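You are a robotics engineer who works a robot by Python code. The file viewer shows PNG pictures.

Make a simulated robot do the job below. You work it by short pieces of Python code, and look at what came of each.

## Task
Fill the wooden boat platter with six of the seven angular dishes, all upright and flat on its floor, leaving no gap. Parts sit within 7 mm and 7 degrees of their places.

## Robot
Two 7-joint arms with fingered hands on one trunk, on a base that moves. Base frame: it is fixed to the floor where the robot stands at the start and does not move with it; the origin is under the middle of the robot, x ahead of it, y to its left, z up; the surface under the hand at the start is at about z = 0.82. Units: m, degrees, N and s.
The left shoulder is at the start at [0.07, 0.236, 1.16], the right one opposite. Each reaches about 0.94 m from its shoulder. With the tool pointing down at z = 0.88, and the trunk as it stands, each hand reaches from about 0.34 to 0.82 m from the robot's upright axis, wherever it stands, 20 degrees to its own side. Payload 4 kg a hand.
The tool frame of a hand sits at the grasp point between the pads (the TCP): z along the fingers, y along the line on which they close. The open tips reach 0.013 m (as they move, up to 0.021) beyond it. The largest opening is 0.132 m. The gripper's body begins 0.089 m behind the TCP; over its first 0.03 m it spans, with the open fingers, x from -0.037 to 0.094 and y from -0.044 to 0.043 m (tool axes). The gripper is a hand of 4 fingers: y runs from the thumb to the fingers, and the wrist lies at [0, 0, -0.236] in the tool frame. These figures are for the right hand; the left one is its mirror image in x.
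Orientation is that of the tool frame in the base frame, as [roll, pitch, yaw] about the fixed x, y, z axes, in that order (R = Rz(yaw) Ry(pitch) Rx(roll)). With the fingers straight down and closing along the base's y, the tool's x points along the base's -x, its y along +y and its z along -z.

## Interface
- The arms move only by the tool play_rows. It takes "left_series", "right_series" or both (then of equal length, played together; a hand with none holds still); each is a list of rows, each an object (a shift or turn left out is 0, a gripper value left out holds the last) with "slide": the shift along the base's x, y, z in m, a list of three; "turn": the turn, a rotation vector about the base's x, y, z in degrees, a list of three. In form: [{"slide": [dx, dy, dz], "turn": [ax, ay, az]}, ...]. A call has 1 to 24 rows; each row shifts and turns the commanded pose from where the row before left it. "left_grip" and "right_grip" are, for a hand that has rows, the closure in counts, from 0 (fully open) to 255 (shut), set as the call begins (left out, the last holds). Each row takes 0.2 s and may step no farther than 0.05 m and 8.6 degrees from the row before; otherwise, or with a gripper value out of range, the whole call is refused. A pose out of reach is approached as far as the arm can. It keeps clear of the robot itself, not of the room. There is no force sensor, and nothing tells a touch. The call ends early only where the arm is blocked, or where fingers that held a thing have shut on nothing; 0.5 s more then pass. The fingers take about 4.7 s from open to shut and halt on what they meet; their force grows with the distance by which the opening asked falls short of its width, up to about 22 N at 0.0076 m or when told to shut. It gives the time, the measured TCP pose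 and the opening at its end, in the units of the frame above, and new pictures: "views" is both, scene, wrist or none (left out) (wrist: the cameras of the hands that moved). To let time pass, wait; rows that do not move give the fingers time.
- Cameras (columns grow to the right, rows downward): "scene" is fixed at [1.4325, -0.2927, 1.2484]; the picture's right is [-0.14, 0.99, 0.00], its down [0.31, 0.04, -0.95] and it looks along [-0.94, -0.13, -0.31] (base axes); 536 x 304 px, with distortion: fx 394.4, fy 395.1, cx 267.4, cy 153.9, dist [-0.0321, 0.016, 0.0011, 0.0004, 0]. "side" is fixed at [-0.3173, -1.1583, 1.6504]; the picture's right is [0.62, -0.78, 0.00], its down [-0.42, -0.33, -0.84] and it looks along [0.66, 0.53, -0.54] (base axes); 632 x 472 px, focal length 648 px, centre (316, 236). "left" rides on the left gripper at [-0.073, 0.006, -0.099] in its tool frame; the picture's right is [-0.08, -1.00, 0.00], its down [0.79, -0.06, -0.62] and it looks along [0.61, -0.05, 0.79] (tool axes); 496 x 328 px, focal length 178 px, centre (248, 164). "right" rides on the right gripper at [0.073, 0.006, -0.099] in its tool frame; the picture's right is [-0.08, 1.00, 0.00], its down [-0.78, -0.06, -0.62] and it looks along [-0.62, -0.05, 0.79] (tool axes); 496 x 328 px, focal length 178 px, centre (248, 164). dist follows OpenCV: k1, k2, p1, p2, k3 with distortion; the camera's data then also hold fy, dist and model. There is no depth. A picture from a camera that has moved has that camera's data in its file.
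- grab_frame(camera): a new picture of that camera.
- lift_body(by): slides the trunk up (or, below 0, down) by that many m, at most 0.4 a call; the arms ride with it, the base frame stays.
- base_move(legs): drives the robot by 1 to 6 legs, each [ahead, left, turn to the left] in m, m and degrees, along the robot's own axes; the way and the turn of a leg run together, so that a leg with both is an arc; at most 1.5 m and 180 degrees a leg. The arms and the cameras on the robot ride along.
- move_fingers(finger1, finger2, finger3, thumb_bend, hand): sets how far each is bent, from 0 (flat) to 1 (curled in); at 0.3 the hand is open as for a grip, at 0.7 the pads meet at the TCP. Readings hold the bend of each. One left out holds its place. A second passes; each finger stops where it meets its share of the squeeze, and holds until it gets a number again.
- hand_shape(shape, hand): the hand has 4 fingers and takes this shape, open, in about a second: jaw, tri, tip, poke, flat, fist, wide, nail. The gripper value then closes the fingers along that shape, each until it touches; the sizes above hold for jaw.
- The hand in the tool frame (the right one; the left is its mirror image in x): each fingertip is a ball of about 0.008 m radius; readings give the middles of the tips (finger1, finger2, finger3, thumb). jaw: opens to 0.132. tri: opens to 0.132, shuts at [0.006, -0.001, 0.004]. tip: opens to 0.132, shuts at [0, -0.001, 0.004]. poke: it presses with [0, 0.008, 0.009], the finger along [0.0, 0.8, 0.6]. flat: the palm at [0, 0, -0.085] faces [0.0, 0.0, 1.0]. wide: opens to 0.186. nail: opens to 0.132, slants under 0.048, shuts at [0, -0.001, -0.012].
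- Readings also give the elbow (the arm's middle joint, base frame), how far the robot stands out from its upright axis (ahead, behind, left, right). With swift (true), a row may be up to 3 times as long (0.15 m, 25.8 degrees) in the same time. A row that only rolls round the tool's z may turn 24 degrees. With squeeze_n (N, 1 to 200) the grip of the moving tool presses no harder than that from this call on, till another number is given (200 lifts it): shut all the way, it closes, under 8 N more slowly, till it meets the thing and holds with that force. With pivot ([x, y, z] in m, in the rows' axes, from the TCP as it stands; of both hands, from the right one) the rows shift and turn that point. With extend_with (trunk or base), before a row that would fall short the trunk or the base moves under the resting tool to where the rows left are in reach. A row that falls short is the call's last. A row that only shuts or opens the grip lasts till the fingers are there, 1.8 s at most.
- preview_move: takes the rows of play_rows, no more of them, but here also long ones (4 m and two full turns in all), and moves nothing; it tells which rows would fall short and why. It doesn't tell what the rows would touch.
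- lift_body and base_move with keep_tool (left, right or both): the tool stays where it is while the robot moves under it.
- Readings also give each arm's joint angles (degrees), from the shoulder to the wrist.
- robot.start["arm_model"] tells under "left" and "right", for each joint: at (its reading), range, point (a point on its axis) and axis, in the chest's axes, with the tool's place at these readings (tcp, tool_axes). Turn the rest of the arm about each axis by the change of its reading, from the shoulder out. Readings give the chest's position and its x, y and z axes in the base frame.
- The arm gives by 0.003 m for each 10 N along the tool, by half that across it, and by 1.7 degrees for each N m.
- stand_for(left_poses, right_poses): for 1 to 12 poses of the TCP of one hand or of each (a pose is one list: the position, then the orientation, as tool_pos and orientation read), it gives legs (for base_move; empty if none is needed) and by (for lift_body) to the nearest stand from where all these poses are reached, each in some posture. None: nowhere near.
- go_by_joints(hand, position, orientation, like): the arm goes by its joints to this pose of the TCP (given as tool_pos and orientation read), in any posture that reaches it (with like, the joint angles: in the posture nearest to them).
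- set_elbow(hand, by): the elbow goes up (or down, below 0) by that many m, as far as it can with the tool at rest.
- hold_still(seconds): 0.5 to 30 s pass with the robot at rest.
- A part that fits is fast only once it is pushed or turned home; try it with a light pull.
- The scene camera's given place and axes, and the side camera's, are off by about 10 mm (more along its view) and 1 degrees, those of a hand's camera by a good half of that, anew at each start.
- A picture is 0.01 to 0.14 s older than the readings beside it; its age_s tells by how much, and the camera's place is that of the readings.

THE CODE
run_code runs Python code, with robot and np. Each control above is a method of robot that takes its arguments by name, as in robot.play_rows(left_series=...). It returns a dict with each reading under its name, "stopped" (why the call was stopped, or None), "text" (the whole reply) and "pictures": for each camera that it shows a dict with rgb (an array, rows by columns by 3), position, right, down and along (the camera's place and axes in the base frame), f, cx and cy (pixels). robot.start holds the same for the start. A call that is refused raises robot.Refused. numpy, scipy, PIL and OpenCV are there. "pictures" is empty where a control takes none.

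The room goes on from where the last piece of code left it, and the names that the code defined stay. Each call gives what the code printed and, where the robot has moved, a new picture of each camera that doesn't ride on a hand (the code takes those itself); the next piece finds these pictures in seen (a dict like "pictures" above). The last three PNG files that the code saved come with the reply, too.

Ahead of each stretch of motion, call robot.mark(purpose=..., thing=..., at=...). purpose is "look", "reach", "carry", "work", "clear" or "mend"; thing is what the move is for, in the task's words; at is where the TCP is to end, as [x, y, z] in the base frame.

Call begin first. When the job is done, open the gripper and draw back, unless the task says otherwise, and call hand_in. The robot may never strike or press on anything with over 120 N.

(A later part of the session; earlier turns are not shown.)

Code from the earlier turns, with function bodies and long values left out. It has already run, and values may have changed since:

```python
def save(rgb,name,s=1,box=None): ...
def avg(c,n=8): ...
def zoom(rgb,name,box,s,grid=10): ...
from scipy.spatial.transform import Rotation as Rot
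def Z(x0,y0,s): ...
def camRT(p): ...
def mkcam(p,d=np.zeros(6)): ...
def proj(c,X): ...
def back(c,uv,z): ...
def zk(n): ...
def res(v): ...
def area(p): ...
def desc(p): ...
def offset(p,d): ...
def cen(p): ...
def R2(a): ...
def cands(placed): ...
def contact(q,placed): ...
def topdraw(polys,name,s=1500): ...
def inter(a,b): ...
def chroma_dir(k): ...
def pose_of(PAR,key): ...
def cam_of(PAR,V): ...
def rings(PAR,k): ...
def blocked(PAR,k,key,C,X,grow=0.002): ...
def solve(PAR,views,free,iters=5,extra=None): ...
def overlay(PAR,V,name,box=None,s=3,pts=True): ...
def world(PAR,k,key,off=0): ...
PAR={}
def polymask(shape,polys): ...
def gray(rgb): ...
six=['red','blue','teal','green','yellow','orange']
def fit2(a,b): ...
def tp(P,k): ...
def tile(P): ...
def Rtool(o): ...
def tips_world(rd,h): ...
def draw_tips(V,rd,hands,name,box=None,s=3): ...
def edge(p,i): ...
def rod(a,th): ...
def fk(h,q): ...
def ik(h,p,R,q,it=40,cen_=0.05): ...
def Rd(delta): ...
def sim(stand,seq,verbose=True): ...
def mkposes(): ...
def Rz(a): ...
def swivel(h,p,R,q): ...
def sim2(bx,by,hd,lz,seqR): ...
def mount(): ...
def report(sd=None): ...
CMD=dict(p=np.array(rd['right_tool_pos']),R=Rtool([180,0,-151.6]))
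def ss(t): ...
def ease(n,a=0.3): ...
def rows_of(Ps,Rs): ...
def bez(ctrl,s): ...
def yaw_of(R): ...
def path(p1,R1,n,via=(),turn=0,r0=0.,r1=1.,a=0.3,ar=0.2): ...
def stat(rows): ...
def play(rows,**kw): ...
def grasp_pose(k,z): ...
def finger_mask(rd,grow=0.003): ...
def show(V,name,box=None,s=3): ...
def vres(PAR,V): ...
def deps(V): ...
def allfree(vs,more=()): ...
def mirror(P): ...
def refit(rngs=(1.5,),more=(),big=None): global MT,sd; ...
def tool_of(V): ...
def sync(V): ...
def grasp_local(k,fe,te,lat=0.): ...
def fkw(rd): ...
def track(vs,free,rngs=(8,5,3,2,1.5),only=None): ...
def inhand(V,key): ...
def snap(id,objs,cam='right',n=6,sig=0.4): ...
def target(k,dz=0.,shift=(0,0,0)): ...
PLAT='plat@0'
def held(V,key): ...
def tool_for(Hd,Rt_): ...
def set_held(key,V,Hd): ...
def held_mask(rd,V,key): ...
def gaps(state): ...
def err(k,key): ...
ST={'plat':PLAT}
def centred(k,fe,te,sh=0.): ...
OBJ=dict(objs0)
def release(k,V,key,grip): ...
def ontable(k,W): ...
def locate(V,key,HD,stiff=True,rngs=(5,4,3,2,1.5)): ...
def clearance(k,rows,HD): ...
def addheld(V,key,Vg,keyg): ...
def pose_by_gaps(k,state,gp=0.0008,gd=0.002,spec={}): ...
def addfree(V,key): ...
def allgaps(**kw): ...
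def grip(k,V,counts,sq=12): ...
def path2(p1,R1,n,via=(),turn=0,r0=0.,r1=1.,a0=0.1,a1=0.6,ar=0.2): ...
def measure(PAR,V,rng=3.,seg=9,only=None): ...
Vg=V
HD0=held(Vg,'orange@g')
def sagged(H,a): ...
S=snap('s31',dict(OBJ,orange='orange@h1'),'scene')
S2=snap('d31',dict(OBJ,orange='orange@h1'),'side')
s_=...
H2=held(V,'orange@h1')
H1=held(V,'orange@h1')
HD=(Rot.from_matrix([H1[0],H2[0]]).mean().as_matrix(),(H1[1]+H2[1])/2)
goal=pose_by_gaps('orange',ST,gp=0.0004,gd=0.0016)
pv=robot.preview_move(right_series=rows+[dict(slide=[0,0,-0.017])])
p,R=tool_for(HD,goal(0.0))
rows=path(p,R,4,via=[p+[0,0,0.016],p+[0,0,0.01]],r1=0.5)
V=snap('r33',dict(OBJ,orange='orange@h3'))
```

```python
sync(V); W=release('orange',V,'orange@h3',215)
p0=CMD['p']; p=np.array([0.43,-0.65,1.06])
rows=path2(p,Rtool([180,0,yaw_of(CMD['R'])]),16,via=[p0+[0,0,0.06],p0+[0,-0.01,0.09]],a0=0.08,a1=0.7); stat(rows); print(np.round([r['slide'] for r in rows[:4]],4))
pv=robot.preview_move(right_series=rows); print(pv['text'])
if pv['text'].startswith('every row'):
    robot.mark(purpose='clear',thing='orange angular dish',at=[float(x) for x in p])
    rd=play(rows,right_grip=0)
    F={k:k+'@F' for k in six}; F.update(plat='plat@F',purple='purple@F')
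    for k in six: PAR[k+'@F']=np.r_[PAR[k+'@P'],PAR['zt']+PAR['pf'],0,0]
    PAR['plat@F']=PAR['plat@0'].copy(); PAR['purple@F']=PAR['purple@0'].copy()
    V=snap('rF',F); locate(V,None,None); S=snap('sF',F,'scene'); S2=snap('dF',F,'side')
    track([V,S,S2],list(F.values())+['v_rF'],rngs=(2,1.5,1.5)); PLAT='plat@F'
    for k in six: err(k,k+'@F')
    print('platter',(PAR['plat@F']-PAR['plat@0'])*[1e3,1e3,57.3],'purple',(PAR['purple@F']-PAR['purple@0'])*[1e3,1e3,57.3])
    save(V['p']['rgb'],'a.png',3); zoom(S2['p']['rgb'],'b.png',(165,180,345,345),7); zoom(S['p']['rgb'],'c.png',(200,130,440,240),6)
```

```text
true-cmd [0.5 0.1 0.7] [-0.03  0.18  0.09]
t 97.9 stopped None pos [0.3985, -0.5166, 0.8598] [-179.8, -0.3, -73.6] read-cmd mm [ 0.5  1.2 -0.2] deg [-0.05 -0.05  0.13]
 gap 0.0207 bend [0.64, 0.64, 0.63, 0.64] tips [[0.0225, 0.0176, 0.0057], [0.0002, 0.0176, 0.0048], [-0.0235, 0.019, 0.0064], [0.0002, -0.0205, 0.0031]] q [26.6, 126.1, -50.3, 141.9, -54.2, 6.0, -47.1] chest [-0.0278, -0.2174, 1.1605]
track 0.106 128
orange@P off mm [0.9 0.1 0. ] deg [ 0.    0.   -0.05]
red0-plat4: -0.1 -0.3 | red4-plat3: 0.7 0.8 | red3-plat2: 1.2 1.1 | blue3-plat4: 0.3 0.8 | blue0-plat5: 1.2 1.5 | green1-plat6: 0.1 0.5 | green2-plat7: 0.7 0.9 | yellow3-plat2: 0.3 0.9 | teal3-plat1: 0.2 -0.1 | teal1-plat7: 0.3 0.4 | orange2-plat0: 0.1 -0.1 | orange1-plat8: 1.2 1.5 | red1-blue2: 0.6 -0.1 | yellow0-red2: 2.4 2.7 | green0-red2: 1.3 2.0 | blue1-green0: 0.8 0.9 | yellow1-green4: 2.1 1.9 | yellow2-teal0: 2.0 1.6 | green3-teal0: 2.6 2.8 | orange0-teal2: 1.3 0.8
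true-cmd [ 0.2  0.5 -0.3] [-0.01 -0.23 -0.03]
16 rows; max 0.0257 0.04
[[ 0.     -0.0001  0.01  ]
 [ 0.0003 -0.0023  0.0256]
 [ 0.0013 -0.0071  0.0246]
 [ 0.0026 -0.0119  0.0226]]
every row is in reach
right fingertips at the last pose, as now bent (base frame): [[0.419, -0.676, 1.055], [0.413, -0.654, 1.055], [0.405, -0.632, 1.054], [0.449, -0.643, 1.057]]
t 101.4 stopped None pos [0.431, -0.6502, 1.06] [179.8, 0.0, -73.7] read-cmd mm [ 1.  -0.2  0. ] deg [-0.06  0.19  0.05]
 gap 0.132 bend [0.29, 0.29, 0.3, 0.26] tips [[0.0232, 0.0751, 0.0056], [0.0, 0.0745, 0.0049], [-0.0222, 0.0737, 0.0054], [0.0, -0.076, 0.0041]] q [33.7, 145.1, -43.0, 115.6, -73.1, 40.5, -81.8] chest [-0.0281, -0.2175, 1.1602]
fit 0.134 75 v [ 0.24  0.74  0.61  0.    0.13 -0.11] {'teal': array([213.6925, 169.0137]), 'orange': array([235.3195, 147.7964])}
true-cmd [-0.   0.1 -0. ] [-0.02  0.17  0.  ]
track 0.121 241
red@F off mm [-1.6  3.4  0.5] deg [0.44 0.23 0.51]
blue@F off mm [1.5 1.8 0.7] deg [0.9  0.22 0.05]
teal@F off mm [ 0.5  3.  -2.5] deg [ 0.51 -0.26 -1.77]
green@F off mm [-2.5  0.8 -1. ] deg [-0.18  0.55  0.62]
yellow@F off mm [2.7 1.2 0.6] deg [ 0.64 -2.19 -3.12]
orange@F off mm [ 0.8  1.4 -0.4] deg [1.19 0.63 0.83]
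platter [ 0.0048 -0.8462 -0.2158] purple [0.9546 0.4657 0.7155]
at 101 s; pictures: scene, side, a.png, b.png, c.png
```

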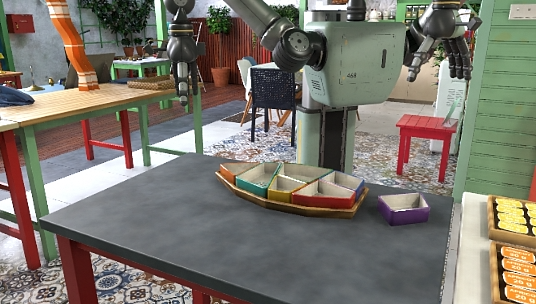

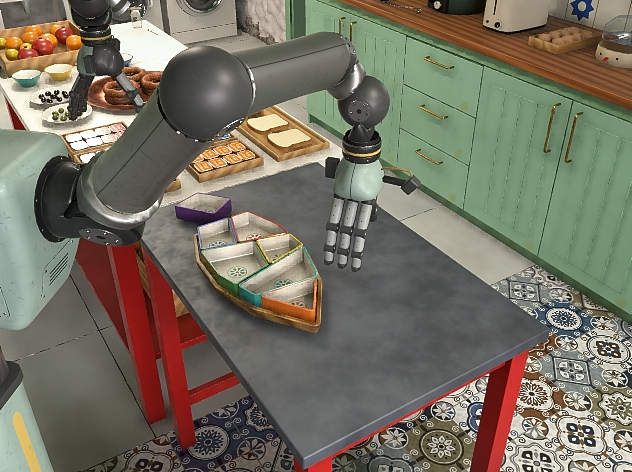

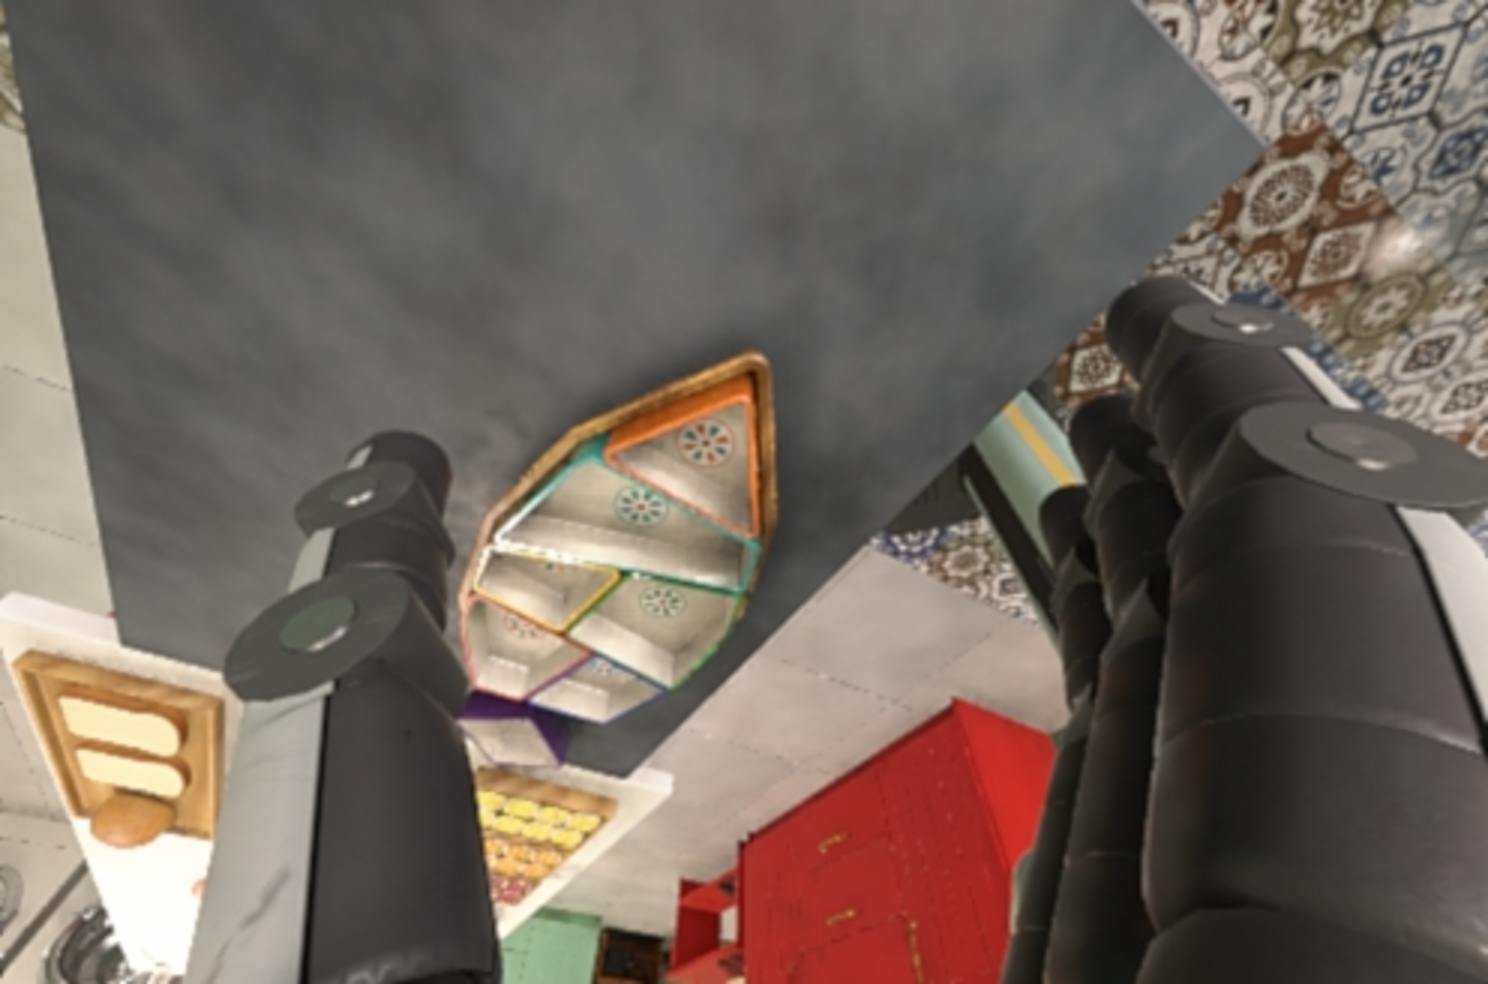

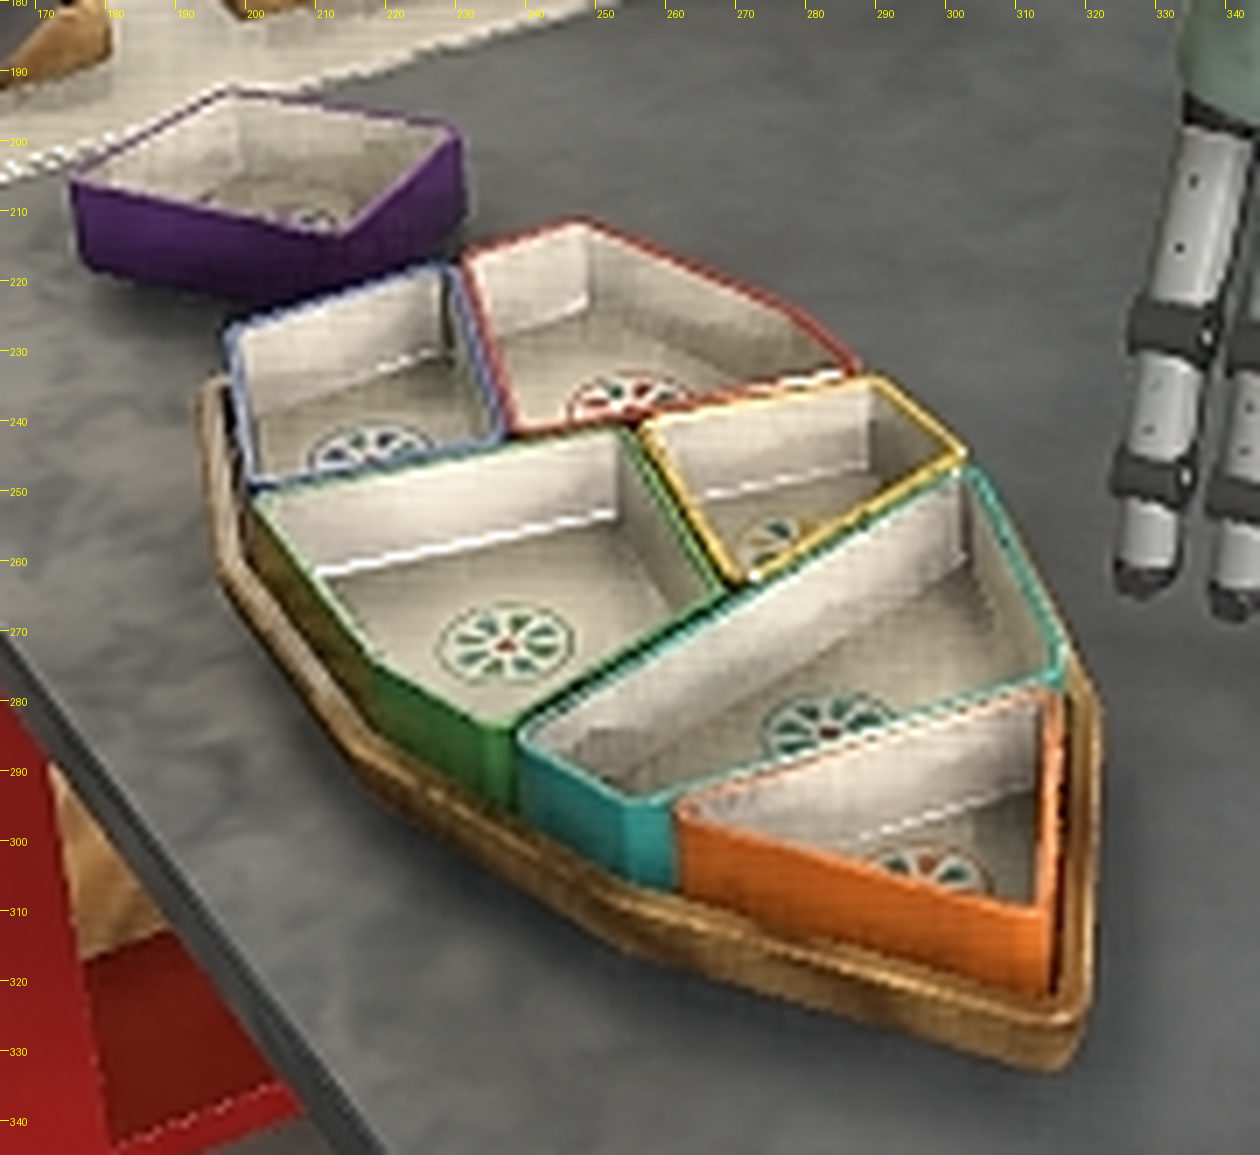

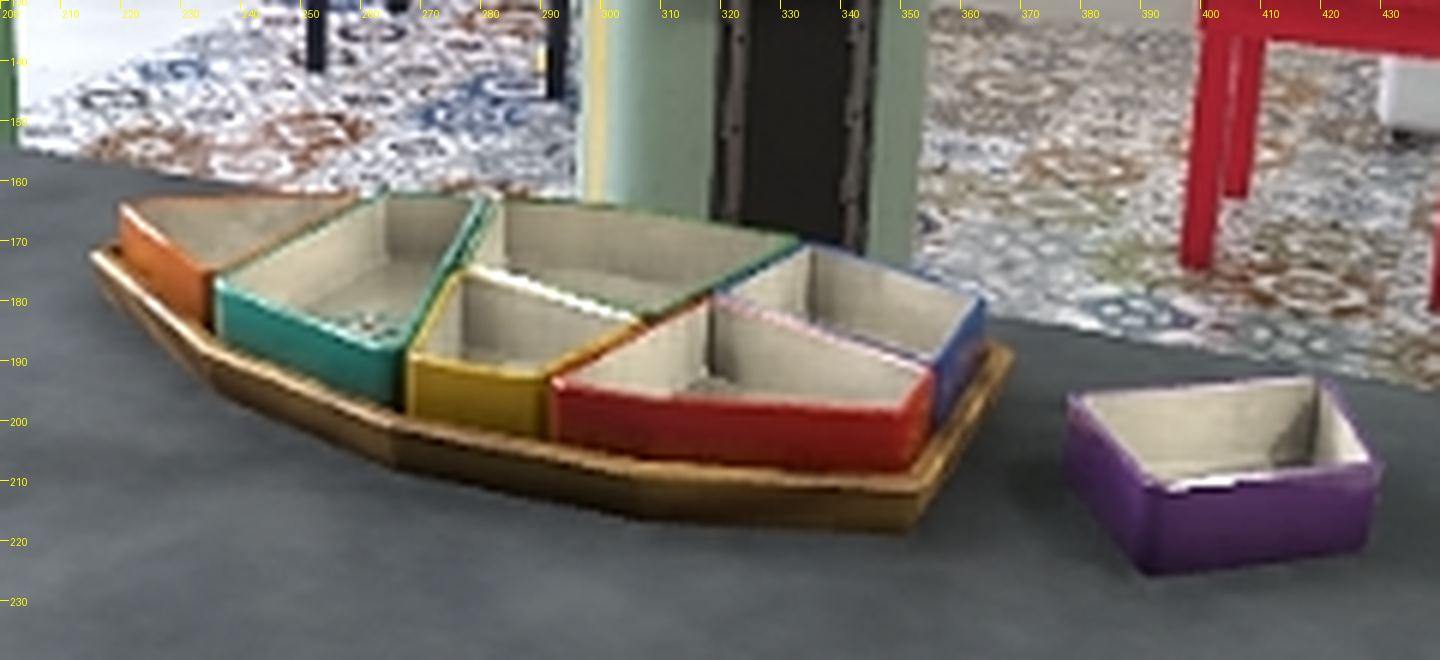

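Request:
hand_in()

```text
Handed in.
```

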